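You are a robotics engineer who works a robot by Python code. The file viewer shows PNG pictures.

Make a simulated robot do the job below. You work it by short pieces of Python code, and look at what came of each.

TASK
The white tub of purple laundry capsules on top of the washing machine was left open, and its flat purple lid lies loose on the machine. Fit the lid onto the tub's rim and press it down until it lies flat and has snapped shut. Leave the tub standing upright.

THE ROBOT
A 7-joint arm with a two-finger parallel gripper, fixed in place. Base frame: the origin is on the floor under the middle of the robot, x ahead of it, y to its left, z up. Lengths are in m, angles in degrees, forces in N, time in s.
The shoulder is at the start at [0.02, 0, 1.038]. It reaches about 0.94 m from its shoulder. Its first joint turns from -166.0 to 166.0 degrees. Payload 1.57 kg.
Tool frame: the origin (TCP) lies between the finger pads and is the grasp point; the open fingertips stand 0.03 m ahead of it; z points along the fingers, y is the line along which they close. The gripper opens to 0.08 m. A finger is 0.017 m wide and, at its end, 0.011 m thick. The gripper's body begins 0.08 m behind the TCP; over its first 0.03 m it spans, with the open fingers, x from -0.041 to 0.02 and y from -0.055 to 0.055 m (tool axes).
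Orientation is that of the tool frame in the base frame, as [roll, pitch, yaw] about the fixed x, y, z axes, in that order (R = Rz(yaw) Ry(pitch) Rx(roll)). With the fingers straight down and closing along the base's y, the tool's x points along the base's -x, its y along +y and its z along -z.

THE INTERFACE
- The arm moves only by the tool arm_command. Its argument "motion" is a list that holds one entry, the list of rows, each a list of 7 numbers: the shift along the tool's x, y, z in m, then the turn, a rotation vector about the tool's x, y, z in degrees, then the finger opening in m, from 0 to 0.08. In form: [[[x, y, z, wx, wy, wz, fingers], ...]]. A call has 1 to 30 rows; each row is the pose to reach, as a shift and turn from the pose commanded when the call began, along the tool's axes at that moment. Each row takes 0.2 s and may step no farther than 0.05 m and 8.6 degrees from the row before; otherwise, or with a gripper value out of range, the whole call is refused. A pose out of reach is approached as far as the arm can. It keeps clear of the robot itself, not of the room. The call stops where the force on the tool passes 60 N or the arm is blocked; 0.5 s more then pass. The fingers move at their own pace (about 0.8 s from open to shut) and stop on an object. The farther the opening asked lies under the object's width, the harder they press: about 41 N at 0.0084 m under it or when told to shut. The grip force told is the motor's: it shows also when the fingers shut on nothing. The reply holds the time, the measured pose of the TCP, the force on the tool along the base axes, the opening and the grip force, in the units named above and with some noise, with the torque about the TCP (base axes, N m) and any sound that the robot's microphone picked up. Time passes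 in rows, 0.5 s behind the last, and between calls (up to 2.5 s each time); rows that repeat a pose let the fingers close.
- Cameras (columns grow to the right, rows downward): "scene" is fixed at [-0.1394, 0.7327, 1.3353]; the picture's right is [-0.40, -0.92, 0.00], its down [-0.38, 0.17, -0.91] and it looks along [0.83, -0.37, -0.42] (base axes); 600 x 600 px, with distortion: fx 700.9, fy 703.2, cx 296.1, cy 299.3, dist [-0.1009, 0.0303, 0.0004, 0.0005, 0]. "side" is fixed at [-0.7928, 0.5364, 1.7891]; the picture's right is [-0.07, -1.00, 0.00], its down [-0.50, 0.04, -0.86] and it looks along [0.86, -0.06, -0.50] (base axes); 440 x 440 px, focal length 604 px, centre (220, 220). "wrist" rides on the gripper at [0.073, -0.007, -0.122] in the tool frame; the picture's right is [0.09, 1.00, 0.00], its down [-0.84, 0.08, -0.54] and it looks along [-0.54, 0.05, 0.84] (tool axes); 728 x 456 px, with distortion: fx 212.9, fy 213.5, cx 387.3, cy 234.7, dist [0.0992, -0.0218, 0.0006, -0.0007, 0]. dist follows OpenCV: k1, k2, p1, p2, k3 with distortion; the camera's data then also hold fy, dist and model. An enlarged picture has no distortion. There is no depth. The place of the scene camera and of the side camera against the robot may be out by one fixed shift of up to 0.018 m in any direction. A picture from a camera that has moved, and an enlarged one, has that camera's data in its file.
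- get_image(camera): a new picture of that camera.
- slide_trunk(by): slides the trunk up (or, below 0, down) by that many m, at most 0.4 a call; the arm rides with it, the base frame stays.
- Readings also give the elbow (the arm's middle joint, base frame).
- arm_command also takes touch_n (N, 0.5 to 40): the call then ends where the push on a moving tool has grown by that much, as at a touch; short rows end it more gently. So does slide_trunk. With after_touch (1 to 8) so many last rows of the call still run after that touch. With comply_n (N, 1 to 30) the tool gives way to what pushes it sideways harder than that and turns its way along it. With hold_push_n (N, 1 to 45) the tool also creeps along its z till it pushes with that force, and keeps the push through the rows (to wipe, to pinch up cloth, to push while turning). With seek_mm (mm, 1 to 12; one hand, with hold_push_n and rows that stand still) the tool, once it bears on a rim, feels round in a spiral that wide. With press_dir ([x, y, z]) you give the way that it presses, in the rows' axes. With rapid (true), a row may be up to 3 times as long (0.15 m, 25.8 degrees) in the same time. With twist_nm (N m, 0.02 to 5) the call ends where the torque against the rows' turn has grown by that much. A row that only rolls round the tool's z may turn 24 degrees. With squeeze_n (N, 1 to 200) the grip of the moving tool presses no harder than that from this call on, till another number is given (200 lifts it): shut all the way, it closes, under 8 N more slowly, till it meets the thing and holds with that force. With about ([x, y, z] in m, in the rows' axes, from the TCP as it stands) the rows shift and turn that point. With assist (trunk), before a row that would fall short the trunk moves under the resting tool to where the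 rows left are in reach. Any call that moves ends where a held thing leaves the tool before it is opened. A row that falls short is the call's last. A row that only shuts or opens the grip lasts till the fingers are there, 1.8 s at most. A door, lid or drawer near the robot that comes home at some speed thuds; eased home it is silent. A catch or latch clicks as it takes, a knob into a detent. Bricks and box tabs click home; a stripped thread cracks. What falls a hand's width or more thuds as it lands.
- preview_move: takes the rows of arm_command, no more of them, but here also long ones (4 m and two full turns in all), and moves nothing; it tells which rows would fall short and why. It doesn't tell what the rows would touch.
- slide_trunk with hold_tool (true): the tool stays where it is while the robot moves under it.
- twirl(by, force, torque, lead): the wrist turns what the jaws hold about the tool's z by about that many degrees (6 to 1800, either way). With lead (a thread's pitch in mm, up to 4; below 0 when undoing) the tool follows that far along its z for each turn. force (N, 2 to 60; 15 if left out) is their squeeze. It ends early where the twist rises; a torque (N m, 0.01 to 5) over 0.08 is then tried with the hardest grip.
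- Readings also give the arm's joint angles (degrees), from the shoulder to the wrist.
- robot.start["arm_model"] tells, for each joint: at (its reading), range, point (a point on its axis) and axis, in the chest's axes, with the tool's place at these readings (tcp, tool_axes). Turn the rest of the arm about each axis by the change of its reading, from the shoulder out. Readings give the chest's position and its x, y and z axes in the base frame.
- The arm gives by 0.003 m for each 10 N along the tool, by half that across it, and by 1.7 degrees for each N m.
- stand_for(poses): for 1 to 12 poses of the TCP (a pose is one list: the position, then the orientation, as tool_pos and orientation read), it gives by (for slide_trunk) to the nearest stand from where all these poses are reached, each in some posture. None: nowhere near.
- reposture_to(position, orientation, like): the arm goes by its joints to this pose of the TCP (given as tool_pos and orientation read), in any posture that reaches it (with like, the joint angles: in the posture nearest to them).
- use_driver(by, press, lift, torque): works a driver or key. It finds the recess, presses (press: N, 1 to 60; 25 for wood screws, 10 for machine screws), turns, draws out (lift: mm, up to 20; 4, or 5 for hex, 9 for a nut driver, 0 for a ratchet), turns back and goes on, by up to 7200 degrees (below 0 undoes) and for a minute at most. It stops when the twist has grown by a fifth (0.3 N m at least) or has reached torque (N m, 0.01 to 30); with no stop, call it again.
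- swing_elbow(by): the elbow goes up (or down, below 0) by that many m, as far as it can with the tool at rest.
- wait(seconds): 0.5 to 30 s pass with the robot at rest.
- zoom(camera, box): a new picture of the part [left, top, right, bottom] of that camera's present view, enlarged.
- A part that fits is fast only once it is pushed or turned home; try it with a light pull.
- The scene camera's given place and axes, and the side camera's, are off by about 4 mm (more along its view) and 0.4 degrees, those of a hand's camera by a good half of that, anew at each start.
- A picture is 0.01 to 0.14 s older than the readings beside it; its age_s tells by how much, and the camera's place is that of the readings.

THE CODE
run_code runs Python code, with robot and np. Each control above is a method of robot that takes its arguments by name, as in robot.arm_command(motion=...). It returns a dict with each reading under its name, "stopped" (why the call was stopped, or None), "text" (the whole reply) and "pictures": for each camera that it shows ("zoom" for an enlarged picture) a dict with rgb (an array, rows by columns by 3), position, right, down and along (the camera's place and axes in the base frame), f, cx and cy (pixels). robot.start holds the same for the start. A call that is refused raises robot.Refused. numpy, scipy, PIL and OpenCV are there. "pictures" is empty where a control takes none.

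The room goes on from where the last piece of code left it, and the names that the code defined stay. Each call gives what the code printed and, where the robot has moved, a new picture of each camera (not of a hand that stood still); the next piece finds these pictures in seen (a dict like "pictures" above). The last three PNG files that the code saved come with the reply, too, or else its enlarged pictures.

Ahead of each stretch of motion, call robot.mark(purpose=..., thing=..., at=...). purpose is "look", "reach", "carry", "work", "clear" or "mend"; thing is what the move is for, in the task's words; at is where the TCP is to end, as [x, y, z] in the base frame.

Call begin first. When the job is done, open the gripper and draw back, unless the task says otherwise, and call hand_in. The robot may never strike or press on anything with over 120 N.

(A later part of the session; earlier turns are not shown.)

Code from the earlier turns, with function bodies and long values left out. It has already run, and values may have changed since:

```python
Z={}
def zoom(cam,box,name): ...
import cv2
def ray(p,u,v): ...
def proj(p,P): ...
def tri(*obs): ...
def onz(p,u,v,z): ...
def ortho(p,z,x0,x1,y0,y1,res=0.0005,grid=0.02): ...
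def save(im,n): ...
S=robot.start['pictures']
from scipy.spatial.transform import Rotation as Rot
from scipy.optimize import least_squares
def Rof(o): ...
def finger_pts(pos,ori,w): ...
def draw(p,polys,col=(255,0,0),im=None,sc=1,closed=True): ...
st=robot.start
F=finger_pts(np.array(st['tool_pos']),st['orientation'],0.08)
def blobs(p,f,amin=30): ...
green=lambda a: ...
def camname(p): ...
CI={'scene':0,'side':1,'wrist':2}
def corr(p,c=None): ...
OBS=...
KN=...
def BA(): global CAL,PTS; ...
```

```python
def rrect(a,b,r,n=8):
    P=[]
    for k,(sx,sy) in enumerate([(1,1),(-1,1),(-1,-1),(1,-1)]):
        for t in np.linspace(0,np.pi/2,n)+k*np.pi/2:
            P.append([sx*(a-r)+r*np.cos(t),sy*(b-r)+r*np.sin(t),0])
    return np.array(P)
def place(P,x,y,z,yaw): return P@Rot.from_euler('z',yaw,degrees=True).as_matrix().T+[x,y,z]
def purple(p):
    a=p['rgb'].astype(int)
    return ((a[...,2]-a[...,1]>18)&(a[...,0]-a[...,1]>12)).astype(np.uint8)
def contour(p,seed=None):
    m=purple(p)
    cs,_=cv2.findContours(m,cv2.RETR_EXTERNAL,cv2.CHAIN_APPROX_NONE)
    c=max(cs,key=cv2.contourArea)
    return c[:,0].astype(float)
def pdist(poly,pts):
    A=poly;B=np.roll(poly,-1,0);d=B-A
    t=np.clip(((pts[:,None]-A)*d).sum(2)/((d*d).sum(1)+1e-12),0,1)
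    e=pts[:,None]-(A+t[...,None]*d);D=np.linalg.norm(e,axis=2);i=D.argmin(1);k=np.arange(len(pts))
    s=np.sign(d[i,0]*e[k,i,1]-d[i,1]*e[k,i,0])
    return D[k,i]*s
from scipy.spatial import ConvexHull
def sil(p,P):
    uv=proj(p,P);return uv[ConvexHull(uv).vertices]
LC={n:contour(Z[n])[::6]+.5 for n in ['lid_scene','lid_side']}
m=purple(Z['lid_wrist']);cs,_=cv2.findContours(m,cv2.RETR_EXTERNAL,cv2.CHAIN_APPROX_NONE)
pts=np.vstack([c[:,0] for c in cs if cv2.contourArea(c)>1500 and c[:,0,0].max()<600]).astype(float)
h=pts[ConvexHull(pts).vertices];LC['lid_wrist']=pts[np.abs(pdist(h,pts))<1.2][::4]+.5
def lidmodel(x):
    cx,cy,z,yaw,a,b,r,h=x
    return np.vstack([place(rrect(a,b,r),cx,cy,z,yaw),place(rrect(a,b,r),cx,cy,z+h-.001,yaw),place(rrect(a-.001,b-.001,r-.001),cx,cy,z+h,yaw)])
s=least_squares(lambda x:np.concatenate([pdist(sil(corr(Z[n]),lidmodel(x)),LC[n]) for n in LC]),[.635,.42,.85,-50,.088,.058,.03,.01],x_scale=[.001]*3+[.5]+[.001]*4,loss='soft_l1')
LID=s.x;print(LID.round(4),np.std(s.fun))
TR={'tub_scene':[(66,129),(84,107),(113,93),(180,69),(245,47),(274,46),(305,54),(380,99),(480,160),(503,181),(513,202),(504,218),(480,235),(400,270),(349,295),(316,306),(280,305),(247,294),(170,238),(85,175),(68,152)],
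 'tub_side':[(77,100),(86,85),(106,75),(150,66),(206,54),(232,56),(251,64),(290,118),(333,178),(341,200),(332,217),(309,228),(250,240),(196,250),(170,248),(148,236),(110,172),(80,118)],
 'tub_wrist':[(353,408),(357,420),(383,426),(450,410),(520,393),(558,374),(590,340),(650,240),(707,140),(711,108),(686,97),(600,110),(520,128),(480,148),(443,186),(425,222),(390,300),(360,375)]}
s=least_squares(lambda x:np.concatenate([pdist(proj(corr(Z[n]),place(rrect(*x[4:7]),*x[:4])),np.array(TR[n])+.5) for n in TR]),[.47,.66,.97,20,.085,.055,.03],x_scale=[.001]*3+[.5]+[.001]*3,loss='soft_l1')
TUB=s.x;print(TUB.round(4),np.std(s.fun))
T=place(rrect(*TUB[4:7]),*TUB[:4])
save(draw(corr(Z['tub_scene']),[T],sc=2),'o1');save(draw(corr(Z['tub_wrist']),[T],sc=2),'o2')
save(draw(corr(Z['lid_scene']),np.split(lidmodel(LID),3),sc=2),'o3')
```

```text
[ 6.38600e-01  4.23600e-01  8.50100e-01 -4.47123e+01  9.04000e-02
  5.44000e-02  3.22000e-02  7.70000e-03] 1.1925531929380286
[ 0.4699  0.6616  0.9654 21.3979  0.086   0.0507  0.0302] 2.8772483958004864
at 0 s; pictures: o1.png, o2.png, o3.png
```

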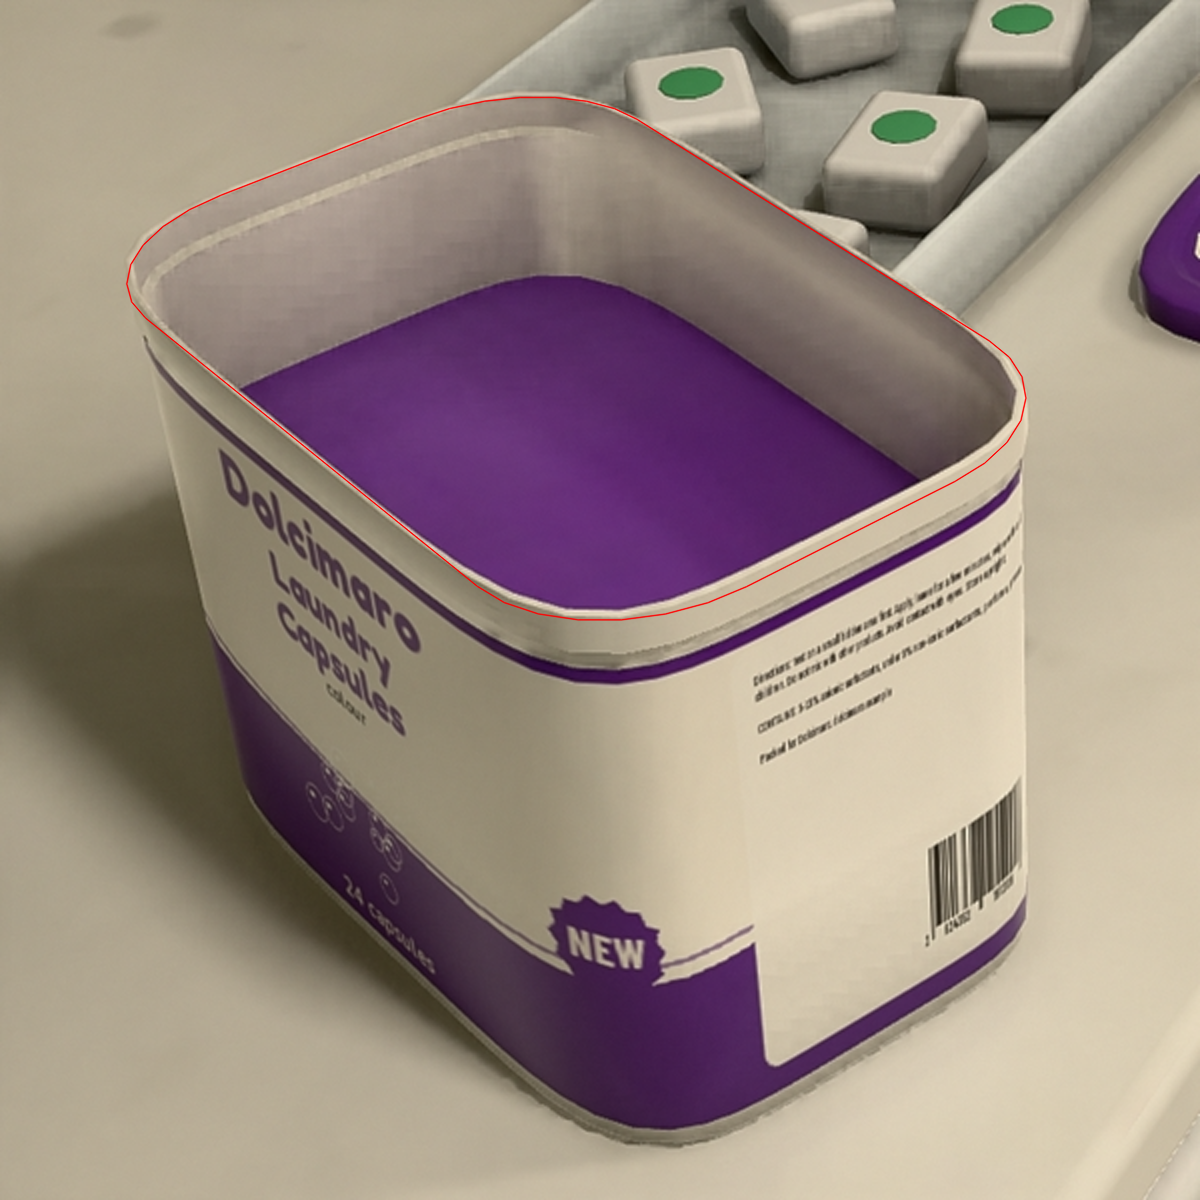

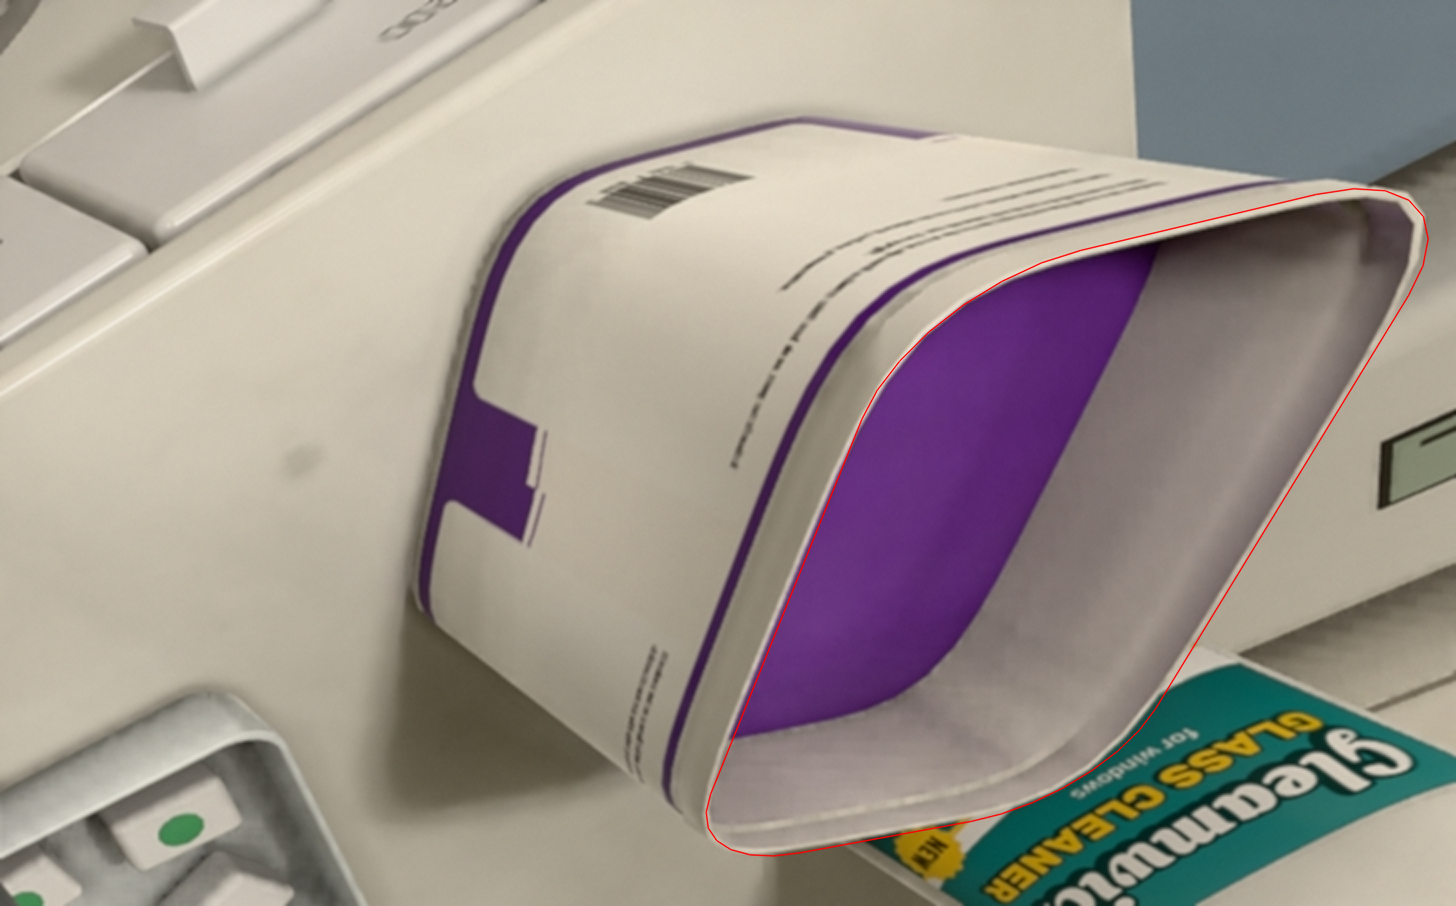

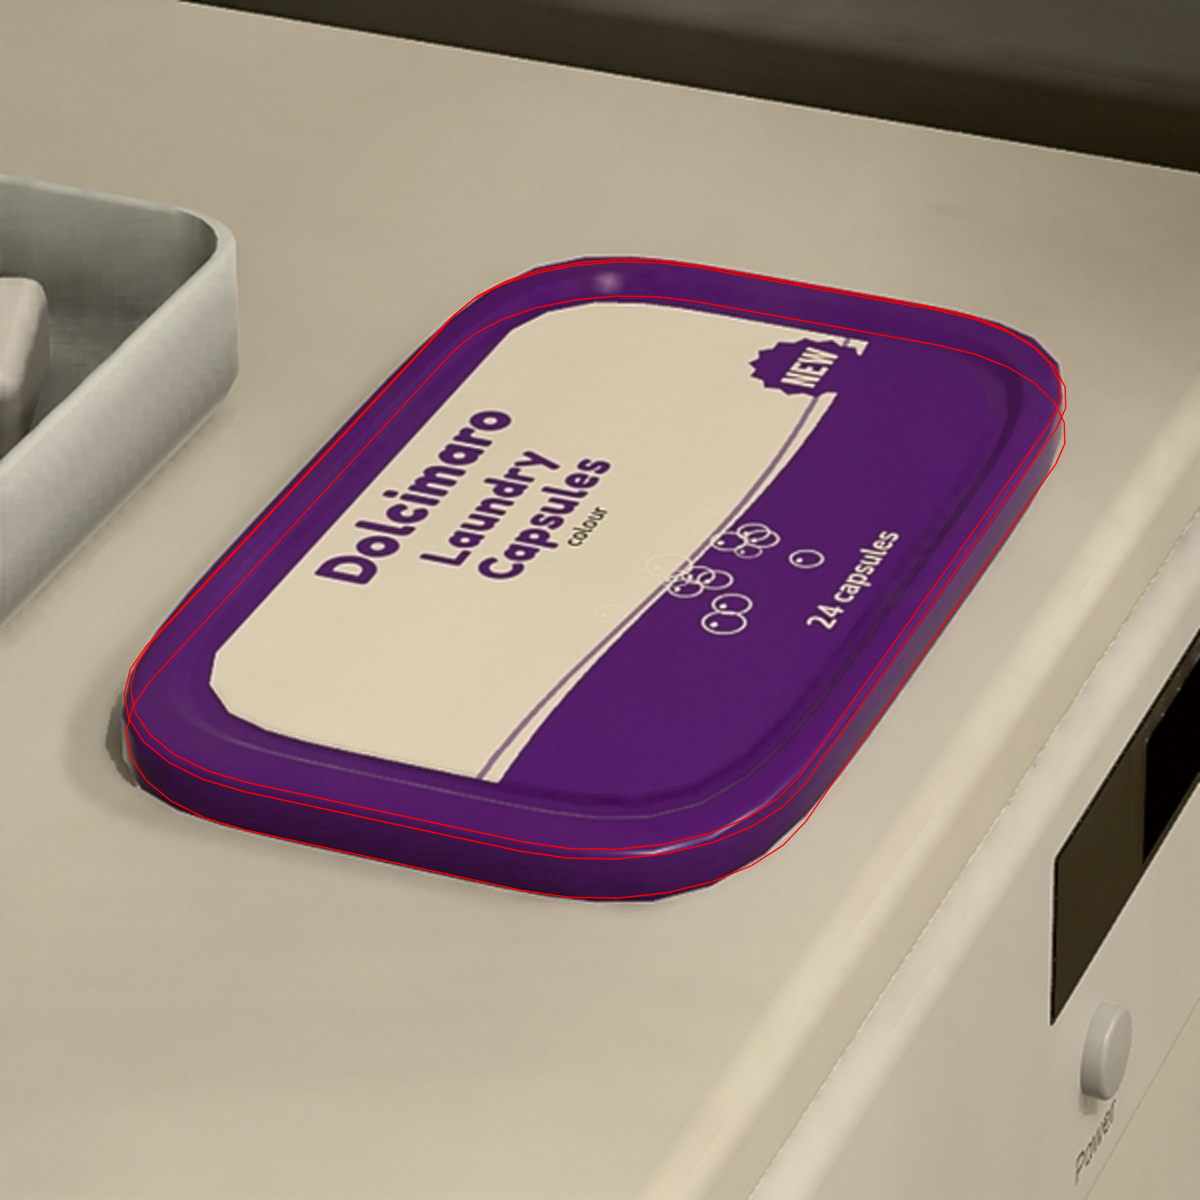

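```python
A0=45.3
U=np.array([np.cos(np.radians(A0)),np.sin(np.radians(A0)),0]);V=np.array([-U[1],U[0],0]);UP=np.array([0,0,1.])
def uvz(P): return np.array([P@U,P@V,P[2]]).round(4)
def W(u,v,z): return u*U+v*V+z*UP
C=lambda n:corr(Z[n])
print('lid',uvz(LID[:3]))
print('tray foot',uvz(onz(C('tray_scene'),480,335,.85)),uvz(onz(C('tray_scene'),570,250,.85)),uvz(onz(C('tray_wrist'),250,155,.85)),uvz(onz(C('tray_side'),300,260,.85)))
for z in (.875,.88,.885): print('tray top',uvz(onz(C('tray_scene'),450,277,z)),uvz(onz(C('tray_wrist'),300,190,z)),uvz(onz(C('tray_side'),300,215,z)))
for z in (.85,.845,.84): print('edge',uvz(onz(C('panel_scene'),150,335,z)),uvz(onz(C('panel_wrist'),500,170,z)),uvz(onz(C('panel_side'),200,152,z)))
print('panel',uvz(PTS['d_tr']),uvz(PTS['d_tl']),uvz(PTS['red']))
from scipy.spatial.transform import Slerp
from scipy.interpolate import CubicSpline,PchipInterpolator
def Rtool(az,down):
    a,d=np.radians([az,down]);h=np.array([np.cos(a),np.sin(a),0])
    z=h*np.cos(d)-UP*np.sin(d);y=h*np.sin(d)+UP*np.cos(d)
    return np.c_[np.cross(y,z),y,z]
CMD=[np.array(st['tool_pos']),Rof(st['orientation']),0.08]
def torows(poses):
    p0,R0,_=CMD
    return [[*map(float,R0.T@(p-p0)),*map(float,Rot.from_matrix(R0.T@R).as_rotvec(degrees=True)),float(w)] for p,R,w in poses]
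def ease(n,a=0.25):
    t=(np.arange(n)+.5)/n;v=np.minimum(1,np.minimum(t,1-t)/a);return np.cumsum(v)/v.sum()
def bez(P,s):
    P=[np.array(p,float) for p in P]
    while len(P)>1: P=[a*(1-s)+b*s for a,b in zip(P,P[1:])]
    return P[0]
def path(ctrl,R1,w1,n,rs=lambda s:s,ws=lambda s:s,frm=None):
    p0,R0,w0=frm or CMD;sl=Slerp([0,1],Rot.from_matrix([R0,R1]))
    return [(bez([p0]+list(ctrl),s),sl(float(np.clip(rs(s),0,1))).as_matrix(),w0+(w1-w0)*np.clip(ws(s),0,1)) for s in ease(n)]
def go(poses,**k):
    global last
    last=r=robot.arm_command(motion=[torows(poses)],**k)
    print(r['text'])
    if r['stopped']: CMD[:]=[np.array(r['tool_pos']),Rof(r['orientation']),poses[-1][2]]
    else: CMD[:]=poses[-1]
    return r
RP=Rtool(A0,50)
vl=LID[:3]@V
corner=np.array([0,-0.011,0.03])
def tcp_for(P,R,loc): return P-R@loc
pre=tcp_for(W(.815,vl,.895),RP,corner);print(pre)
P1=path([pre+[0,0,.09],pre],RP,0.0,16)
print(robot.preview_move(motion=[torows(P1+[(tcp_for(W(.815,vl,.852),RP,corner),RP,0),(tcp_for(W(.765,vl,.852),RP,corner),RP,0),(W(.60,vl,.854),Rtool(A0,0),.04),(W(.637,vl,.854),Rtool(A0,0),.04),(W(.637,vl,1.0),Rtool(A0,0),.04),(np.array([.496,.595,.985]),Rtool(111.4,9),0)])])['text'])
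```

```text
lid [ 0.7503 -0.156   0.8501]
tray foot [ 0.8334 -0.1213  0.85  ] [ 0.8315 -0.1739  0.85  ] [ 0.8331 -0.0561  0.85  ] [ 0.8316 -0.1051  0.85  ]
tray top [ 0.8343 -0.1082  0.875 ] [ 0.8343 -0.0505  0.875 ] [ 0.8339 -0.1084  0.875 ]
tray top [ 0.8299 -0.1004  0.88  ] [ 0.8285 -0.0511  0.88  ] [ 0.8284 -0.1026  0.88  ]
tray top [ 0.8254 -0.0926  0.885 ] [ 0.8228 -0.0517  0.885 ] [ 0.8229 -0.0969  0.885 ]
edge [0.6877 0.0014 0.85  ] [ 0.6736 -0.0335  0.85  ] [ 0.673  -0.1076  0.85  ]
edge [ 0.6904 -0.0049  0.845 ] [ 0.6769 -0.0328  0.845 ] [ 0.6775 -0.1132  0.845 ]
edge [ 0.6931 -0.0112  0.84  ] [ 0.6803 -0.032   0.84  ] [ 0.682  -0.1188  0.84  ]
panel [ 0.6759 -0.3082  0.8102] [ 0.6759 -0.158   0.8109] [ 0.6551 -0.0277  0.7921]
[0.6764919  0.46187716 0.925052  ]
every row is in reach
at 0 s; pictures: scene, wrist, side
```

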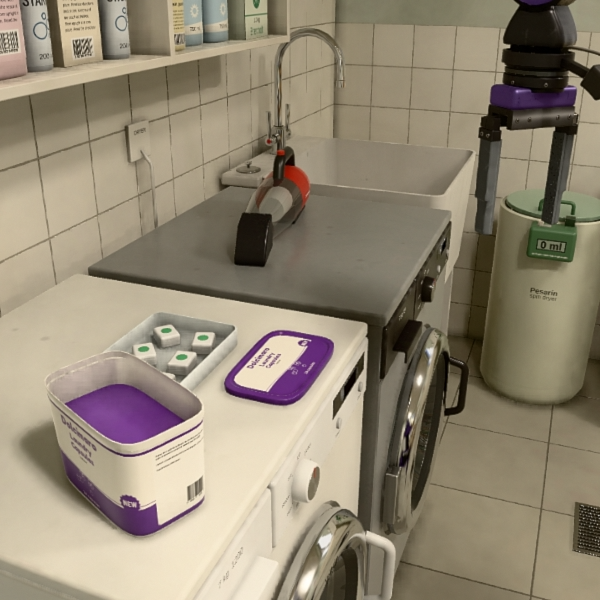

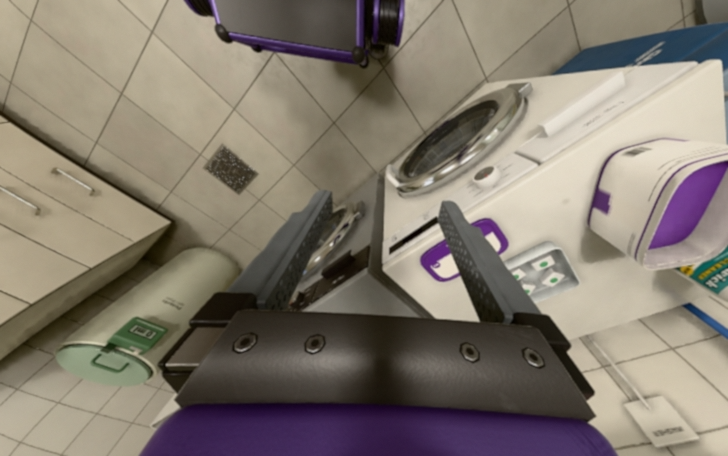

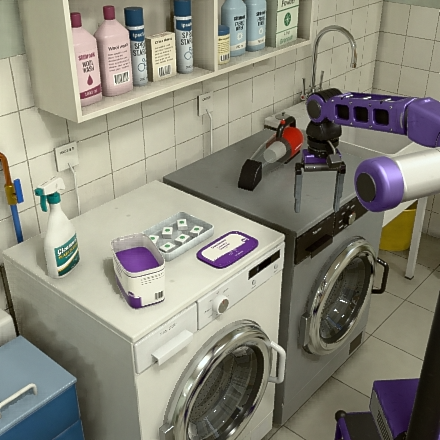

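```python
pre=tcp_for(W(.803,vl,.895),RP,corner)
robot.mark(purpose='reach',thing='flat purple lid',at=tcp_for(W(.81,vl,.8525),RP,corner).tolist())
r=go(path([pre+[0,0,.08]-.03*U,pre],RP,0.0,15))
H={'pre':(r,)}
```

```text
time: 3.5
tool_pos: [0.6684, 0.4536, 0.9251]
orientation: [140.0, 0.0, 135.3]
force: [0.9, -0.3, 0.2]
moment: [0.03, 0.01, -0.01]
width: 0.0
grasp_force: 31.2
joint angles: [-31.5, 55.3, 2.4, 59.8, 14.6, 26.4, 66.1]
elbow: [0.2922, 0.1662, 1.215]
joints allow a turn about the tool's z of: [130.0, -280.0]
trunk travel left (down, up): [-0.053, 0.062]
chest position: [-0.0003, 0.0001, 1.0372]
chest axes: [[1.0, 0.0, 0.0], [0.0, 1.0, 0.0], [0.0, 0.0, 1.0]]
at 3 s; pictures: scene, wrist, side
```

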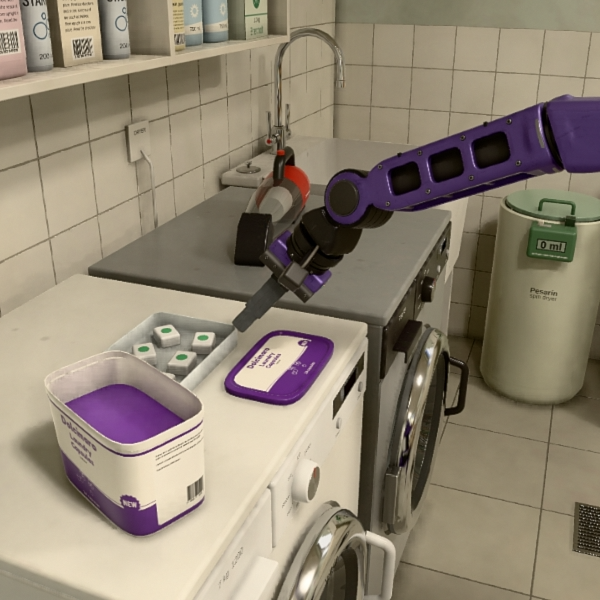

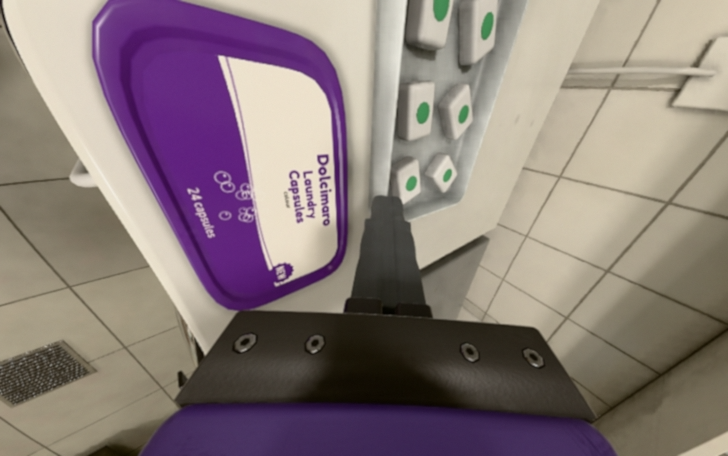

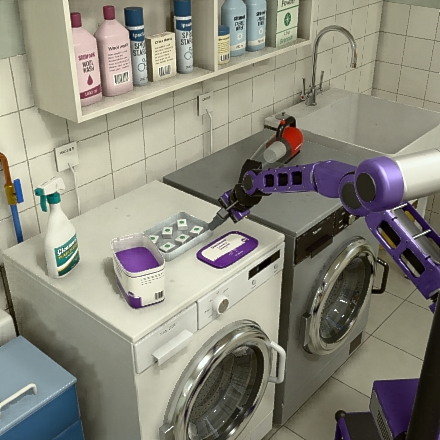

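```python
Z['w1']=seen['wrist']
zoom('scene',[200,270,310,380],'pre_scene');zoom('side',[185,195,260,270],'pre_side');zoom('wrist',[230,90,500,300],'pre_wrist')
F1=finger_pts(np.array(last['tool_pos']),last['orientation'],0.0)
print(blobs(Z['pre_wrist'],green),blobs(Z['w1'],green))
for k in ['g1','g2','g3','g4','new']: print(k,proj(C('pre_wrist'),PTS[k]).round(1))
for i,n in enumerate(['pre_scene','pre_side','pre_wrist']):
    save(draw(C(n),F1+np.split(lidmodel(LID),3),sc=2),'o%d'%(i+1))
```

```text
pre_scene (600, 600, 3) {'position': array([-0.1394,  0.7327,  1.3353]), 'right': array([-0.4028, -0.9153,  0.    ]), 'down': array([-0.3822,  0.1682, -0.9087]), 'along': array([ 0.8317, -0.366 , -0.4176]), 'f': 3810.7, 'cx': 524.1, 'cy': 160.2, 'age_s': 0.033}
pre_side (440, 440, 3) {'position': array([-0.7928,  0.5364,  1.7891]), 'right': array([-0.0695, -0.9976,  0.    ]), 'down': array([-0.5018,  0.035 , -0.8643]), 'along': array([ 0.8622, -0.0601, -0.503 ]), 'f': 3546.1, 'cx': 205.3, 'cy': 146.7, 'age_s': 0.033}
pre_wrist (453, 728, 3) {'position': array([0.5579, 0.4452, 1.0144]), 'right': array([0.4706, 0.6059, 0.6414]), 'down': array([ 0.3896, -0.7949,  0.4651]), 'along': array([ 0.7917,  0.031 , -0.6101]), 'f': 474.6, 'cx': 408.8, 'cy': 309.7, 'age_s': 0.049}
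[([485.8, 46.4], 907), ([572.7, 51.3], 525), ([540.6, 179.6], 339), ([461.6, 196.3], 549)] [([440.4, 8.5], 251), ([486.9, 25.2], 206), ([422.6, 112.5], 189), ([463.1, 113.9], 108), ([447.0, 175.2], 57), ([410.9, 183.3], 101)]
g1 [[541.2 175. ]]
g2 [[462.1 191.6]]
g3 [[573.1  46.3]]
g4 [[486.1  41.6]]
new [[179.  385.5]]
at 3 s; pictures: o1.png, o2.png, o3.png
```

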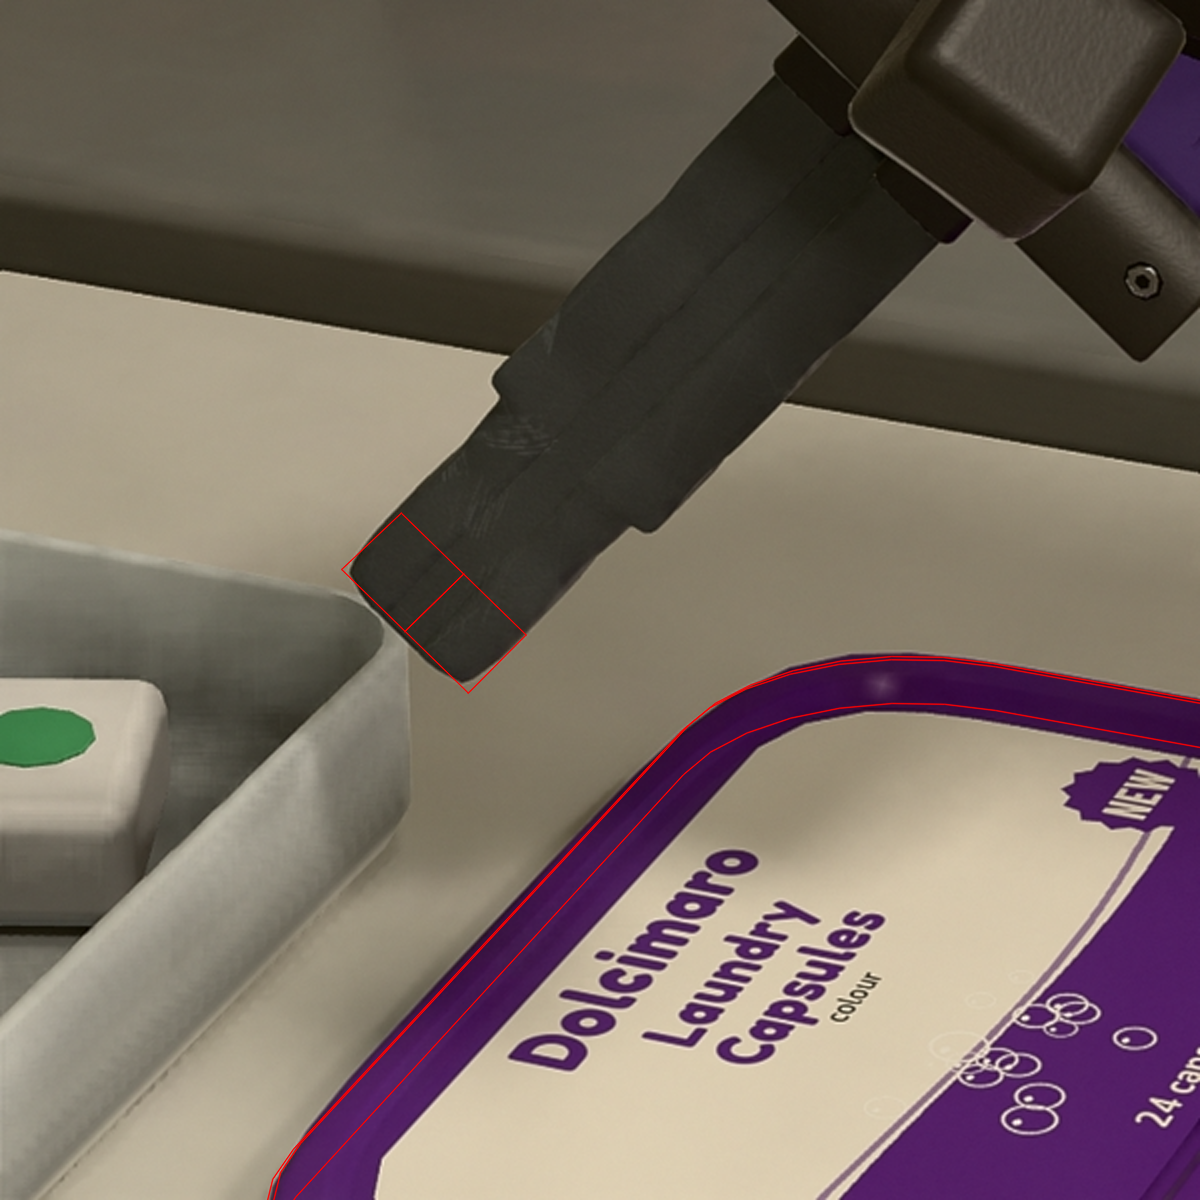

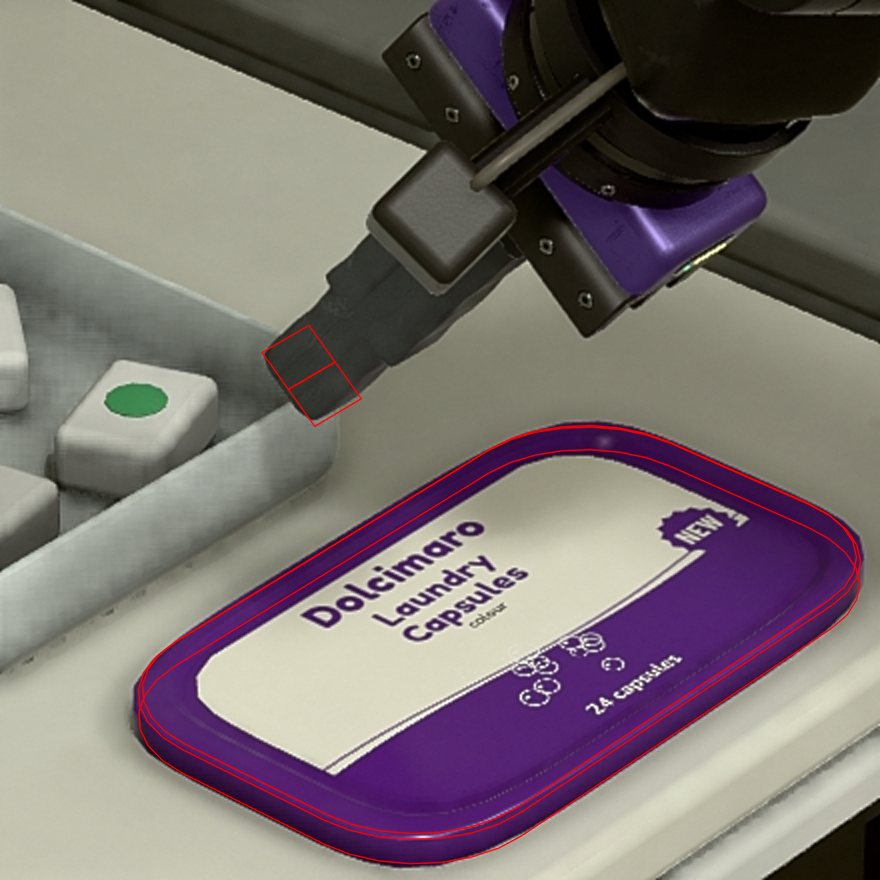

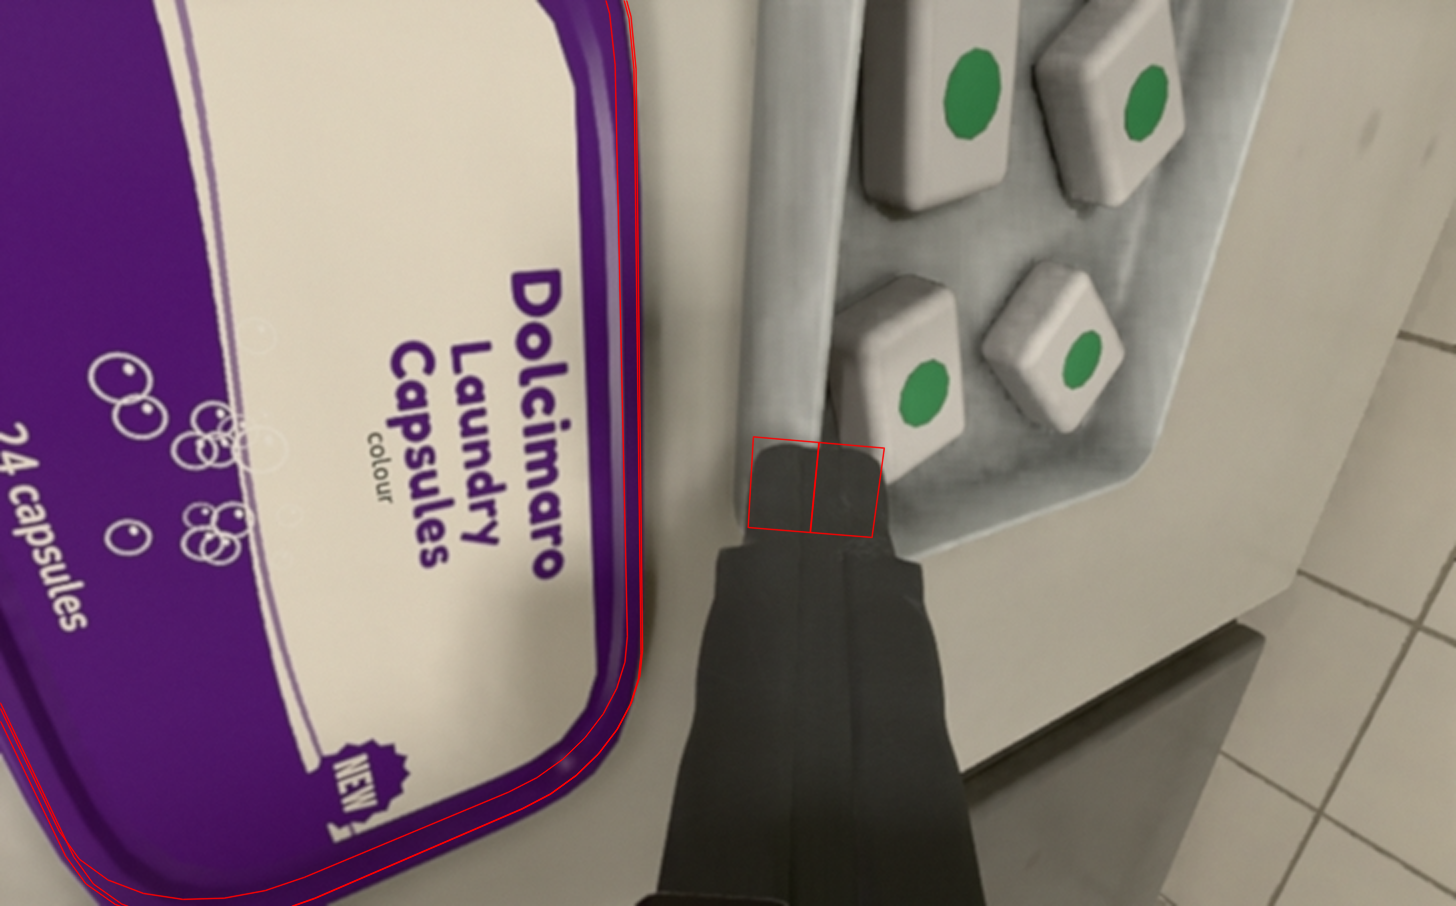

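```python
for k,uv in dict(g4=(485.8,46.4),g3=(572.7,51.3),g1=(540.6,179.6),g2=(461.6,196.3),new=(177,391)).items(): OBS[k].append(('pre_wrist',*uv))
OBS['g6'].append(('w1',486.9,25.2))
OBS['bub']=[('pre_scene',567.2,519),('pre_side',306.3,332),('pre_wrist',63.8,268.3)]
OBS['o_end']=[('pre_scene',368.3,430.5),('pre_side',235.5,263.8),('pre_wrist',273.7,282.5)]
OBS['o_1']=[('pre_scene',292,512),('pre_side',171.7,302.5),('pre_wrist',266.7,171)]
Rl=Rof(last['orientation']);pl=np.array(last['tool_pos'])
R0=Rof(st['orientation']);p0=np.array(st['tool_pos'])
print([ (R0.T@(PTS['sc%d'%i]-p0)).round(4) for i in (1,2,3,4)])
SC=np.array([[.0197,.0343,-.0897],[.0197,.0188,-.0897],[.0197,-.0188,-.0897],[.0197,-.0343,-.0897]])
SW=SC@Rl.T+pl
KN+=[(SW[3],'pre_scene',571,140.5),(SW[3],'pre_side',292.7,149.3),(SW[2],'pre_side',272.7,122.3),(SW[1],'pre_side',225.5,57),(SW[0],'pre_side',206.5,30.5)]
BA()
LC['w1']=np.array([q for q in contour(Z['w1'])[::6] if 3<q[1]<305])+.5
s=least_squares(lambda x:np.concatenate([pdist(sil(corr(Z[n]),lidmodel(x)),LC[n]) for n in LC]),LID,x_scale=[.001]*3+[.5]+[.001]*4,loss='soft_l1')
LID=s.x;print(LID.round(4),np.std(s.fun),uvz(LID[:3]))
s=least_squares(lambda x:np.concatenate([pdist(proj(corr(Z[n]),place(rrect(*x[4:7]),*x[:4])),np.array(TR[n])+.5) for n in TR]),TUB,x_scale=[.001]*3+[.5]+[.001]*3,loss='soft_l1')
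TUB=s.x;print(TUB.round(4),np.std(s.fun))
print('tray',uvz(onz(C('pre_wrist'),371,180,LID[2])),uvz(onz(C('pre_wrist'),409,180,LID[2]+.027)))
```

```text
[array([ 0.02  ,  0.0342, -0.0897]), array([ 0.0199,  0.0189, -0.0896]), array([ 0.019 , -0.0187, -0.0893]), array([ 0.0186, -0.0344, -0.089 ])]
bar tub_scene [-0.1 -2.5]
o_1 pre_side [ 2.2 -0.7]
kn grip_scene [1.6 0.2]
kn grip_scene [-4.  -1.1]
kn grip_scene [-2.8 -0.3]
kn grip_side [ 1.9 -0.1]
kn grip_side [-2.3 -1.2]
kn grip_side [-1.1  0.3]
kn w0 [-1.5 -0.7]
kn w0 [1.1 0.6]
kn pre_scene [-0.   1.6]
kn pre_side [-0.4  1.1]
kn pre_side [-0.3  0.5]
kn pre_side [-1.3 -0.9]
kn pre_side [-2.1 -1.8]
shift [ 0.0078  0.0044 -0.0042]
[ 0.0011 -0.0019  0.0026] [ 0.05 -0.22  0.03]
[-0.0025  0.0018  0.0013] [-0.06 -0.01  0.01]
[0.0004 0.0005 0.004 ] [-0.16 -0.12  0.18]
g1 [0.7667 0.5491 0.8724]
g2 [0.7241 0.5068 0.8724]
g3 [0.7244 0.5915 0.8724]
g4 [0.6817 0.5492 0.8725]
g5 [0.6386 0.5915 0.8724]
g6 [0.6812 0.6338 0.8724]
new [0.6769 0.3712 0.8576]
red [0.4813 0.4453 0.7928]
d_tr [0.694  0.2624 0.8114]
d_br [0.6941 0.2625 0.7801]
d_bl [0.5888 0.3677 0.7801]
d_tl [0.5882 0.3681 0.8117]
off [0.4956 0.46   0.8131]
bar [0.4072 0.6099 0.8795]
sc1 [0.4077 0.267  1.2097]
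sc2 [0.4077 0.2518 1.2096]
sc3 [0.4085 0.2142 1.2093]
sc4 [0.4089 0.1984 1.209 ]
bub [0.619  0.3978 0.8577]
o_end [0.6814 0.4264 0.8578]
o_1 [0.6508 0.4586 0.857 ]
[ 6.38700e-01  4.22300e-01  8.51100e-01 -4.50339e+01  9.03000e-02
  5.43000e-02  3.24000e-02  7.90000e-03] 1.3017742098282143 [ 0.7494 -0.1569  0.8511]
[ 0.4712  0.6605  0.9656 21.2253  0.086   0.0505  0.0302] 2.7763850501255103
tray [ 0.8334 -0.1519  0.8511] [ 0.8312 -0.1434  0.8781]
at 3 s; pictures: none, as the robot has not moved
```

```python
vl=-0.1567
def cp(u,z,w=0.0): return (tcp_for(W(u,vl,z),RP,corner),RP,w)
dn=[cp(.805,.891),cp(.808,.884),cp(.8105,.876),cp(.811,.868),cp(.811,.861),cp(.811,.856),cp(.8105,.8535),cp(.810,.8527)]
r=go(dn)
if np.linalg.norm(r['force'])<6:
    robot.mark(purpose='work',thing='flat purple lid',at=cp(.7675,.8527)[0].tolist())
    r=go([cp(.810+(.7675-.810)*s,.8527) for s in ease(11)],touch_n=10)
zoom('scene',[230,300,380,450],'drag_scene')
```

```text
time: 5.1
tool_pos: [0.6738, 0.4591, 0.8827]
orientation: [140.0, 0.0, 135.3]
force: [0.3, 0.5, 0.2]
moment: [0.01, 0.01, -0.02]
width: 0.0
grasp_force: 31.5
joint angles: [-31.3, 60.1, 3.1, 57.7, 14.9, 23.7, 65.0]
elbow: [0.3021, 0.172, 1.1859]
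joints allow a turn about the tool's z of: [130.0, -280.0]
trunk travel left (down, up): [-0.053, 0.062]
chest position: [-0.0002, 0.0001, 1.0372]
chest axes: [[1.0, 0.0, -0.0001], [0.0, 1.0, -0.0001], [0.0001, 0.0001, 1.0]]
time: 7.7
tool_pos: [0.6428, 0.4278, 0.8851]
orientation: [139.7, 0.0, 135.3]
force: [0.5, 0.2, 4.7]
moment: [0.04, -0.03, 0.02]
width: 0.0
grasp_force: 31.6
joint angles: [-28.0, 52.5, 6.8, 73.0, 15.7, 16.1, 61.3]
elbow: [0.2908, 0.1493, 1.2276]
joints allow a turn about the tool's z of: [140.0, -290.0]
trunk travel left (down, up): [-0.053, 0.062]
chest position: [-0.0005, 0.0, 1.0372]
chest axes: [[1.0, 0.0, 0.0003], [0.0, 1.0, 0.0002], [-0.0003, -0.0002, 1.0]]
drag_scene (600, 600, 3) {'position': array([-0.1394,  0.7327,  1.3353]), 'right': array([-0.4028, -0.9153,  0.    ]), 'down': array([-0.3822,  0.1682, -0.9087]), 'along': array([ 0.8317, -0.366 , -0.4176]), 'f': 2786.5, 'cx': 264.3, 'cy': -1.8, 'age_s': 0.038}
at 8 s; pictures: scene, wrist, side, drag_scene.png
```

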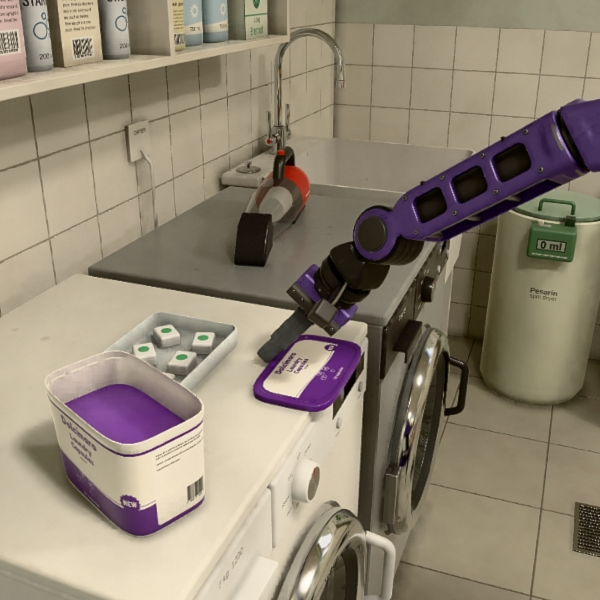

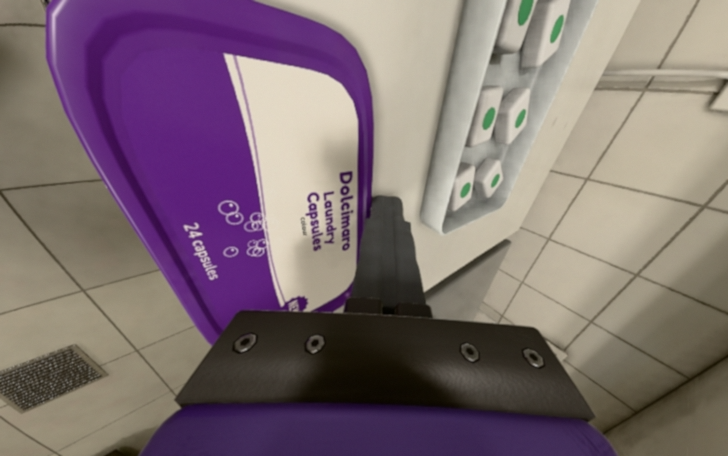

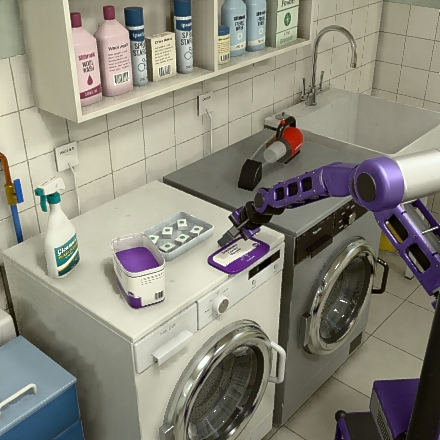

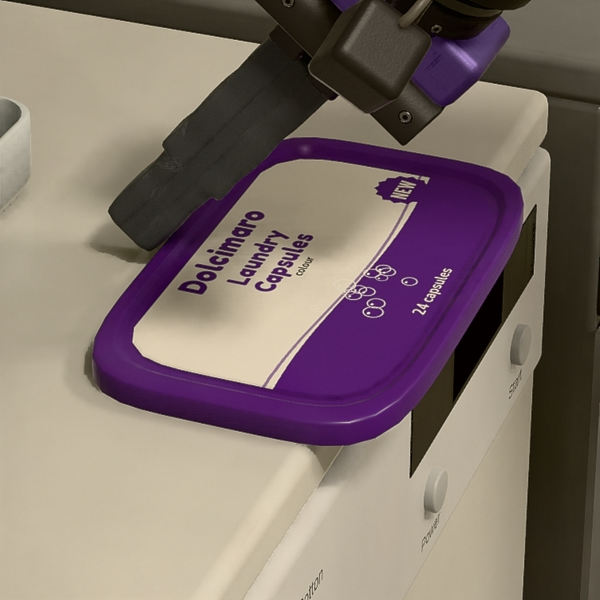

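```python
Z['w2']=seen['wrist']
zoom('side',[195,215,285,305],'drag_side')
def fitlid(obs,x0):
    s=least_squares(lambda x:np.concatenate([pdist(sil(corr(Z[n]),lidmodel(np.r_[x,LID[4:]])),obs[n]) for n in obs]),x0,x_scale=[.001]*3+[.5],loss='cauchy',f_scale=2)
    print(s.x.round(4),np.median(np.abs(s.fun)),uvz(s.x[:3]));return s.x
ob={n:contour(Z[n])[::6]+.5 for n in ['drag_scene','drag_side']}
ob['w2']=np.array([q for q in contour(Z['w2'])[::6] if 3<q[1]<305 and not(q[0]>340 and q[1]>200)])+.5
L2=fitlid(ob,np.r_[W(.7085,vl,.851),-45])
M=np.split(lidmodel(np.r_[L2,LID[4:]]),3)
E=[np.array([W(u,-.3,.851),W(u,0,.851)]) for u in (.676,.686)]
save(draw(C('drag_scene'),M+E,sc=2),'o1');save(draw(C('drag_side'),M+E,sc=2),'o2');save(draw(C('w2'),M,sc=2),'o3')
```

```text
drag_side (440, 440, 3) {'position': array([-0.7928,  0.5364,  1.7891]), 'right': array([-0.0695, -0.9976,  0.    ]), 'down': array([-0.5018,  0.035 , -0.8643]), 'along': array([ 0.8622, -0.0601, -0.503 ]), 'f': 2955.1, 'cx': 122.2, 'cy': 24.4, 'age_s': 0.038}
[  0.6098   0.3934   0.8514 -44.8525] 1.6717027955577812 [ 0.7086 -0.1567  0.8514]
at 8 s; pictures: o1.png, o2.png, o3.png
```

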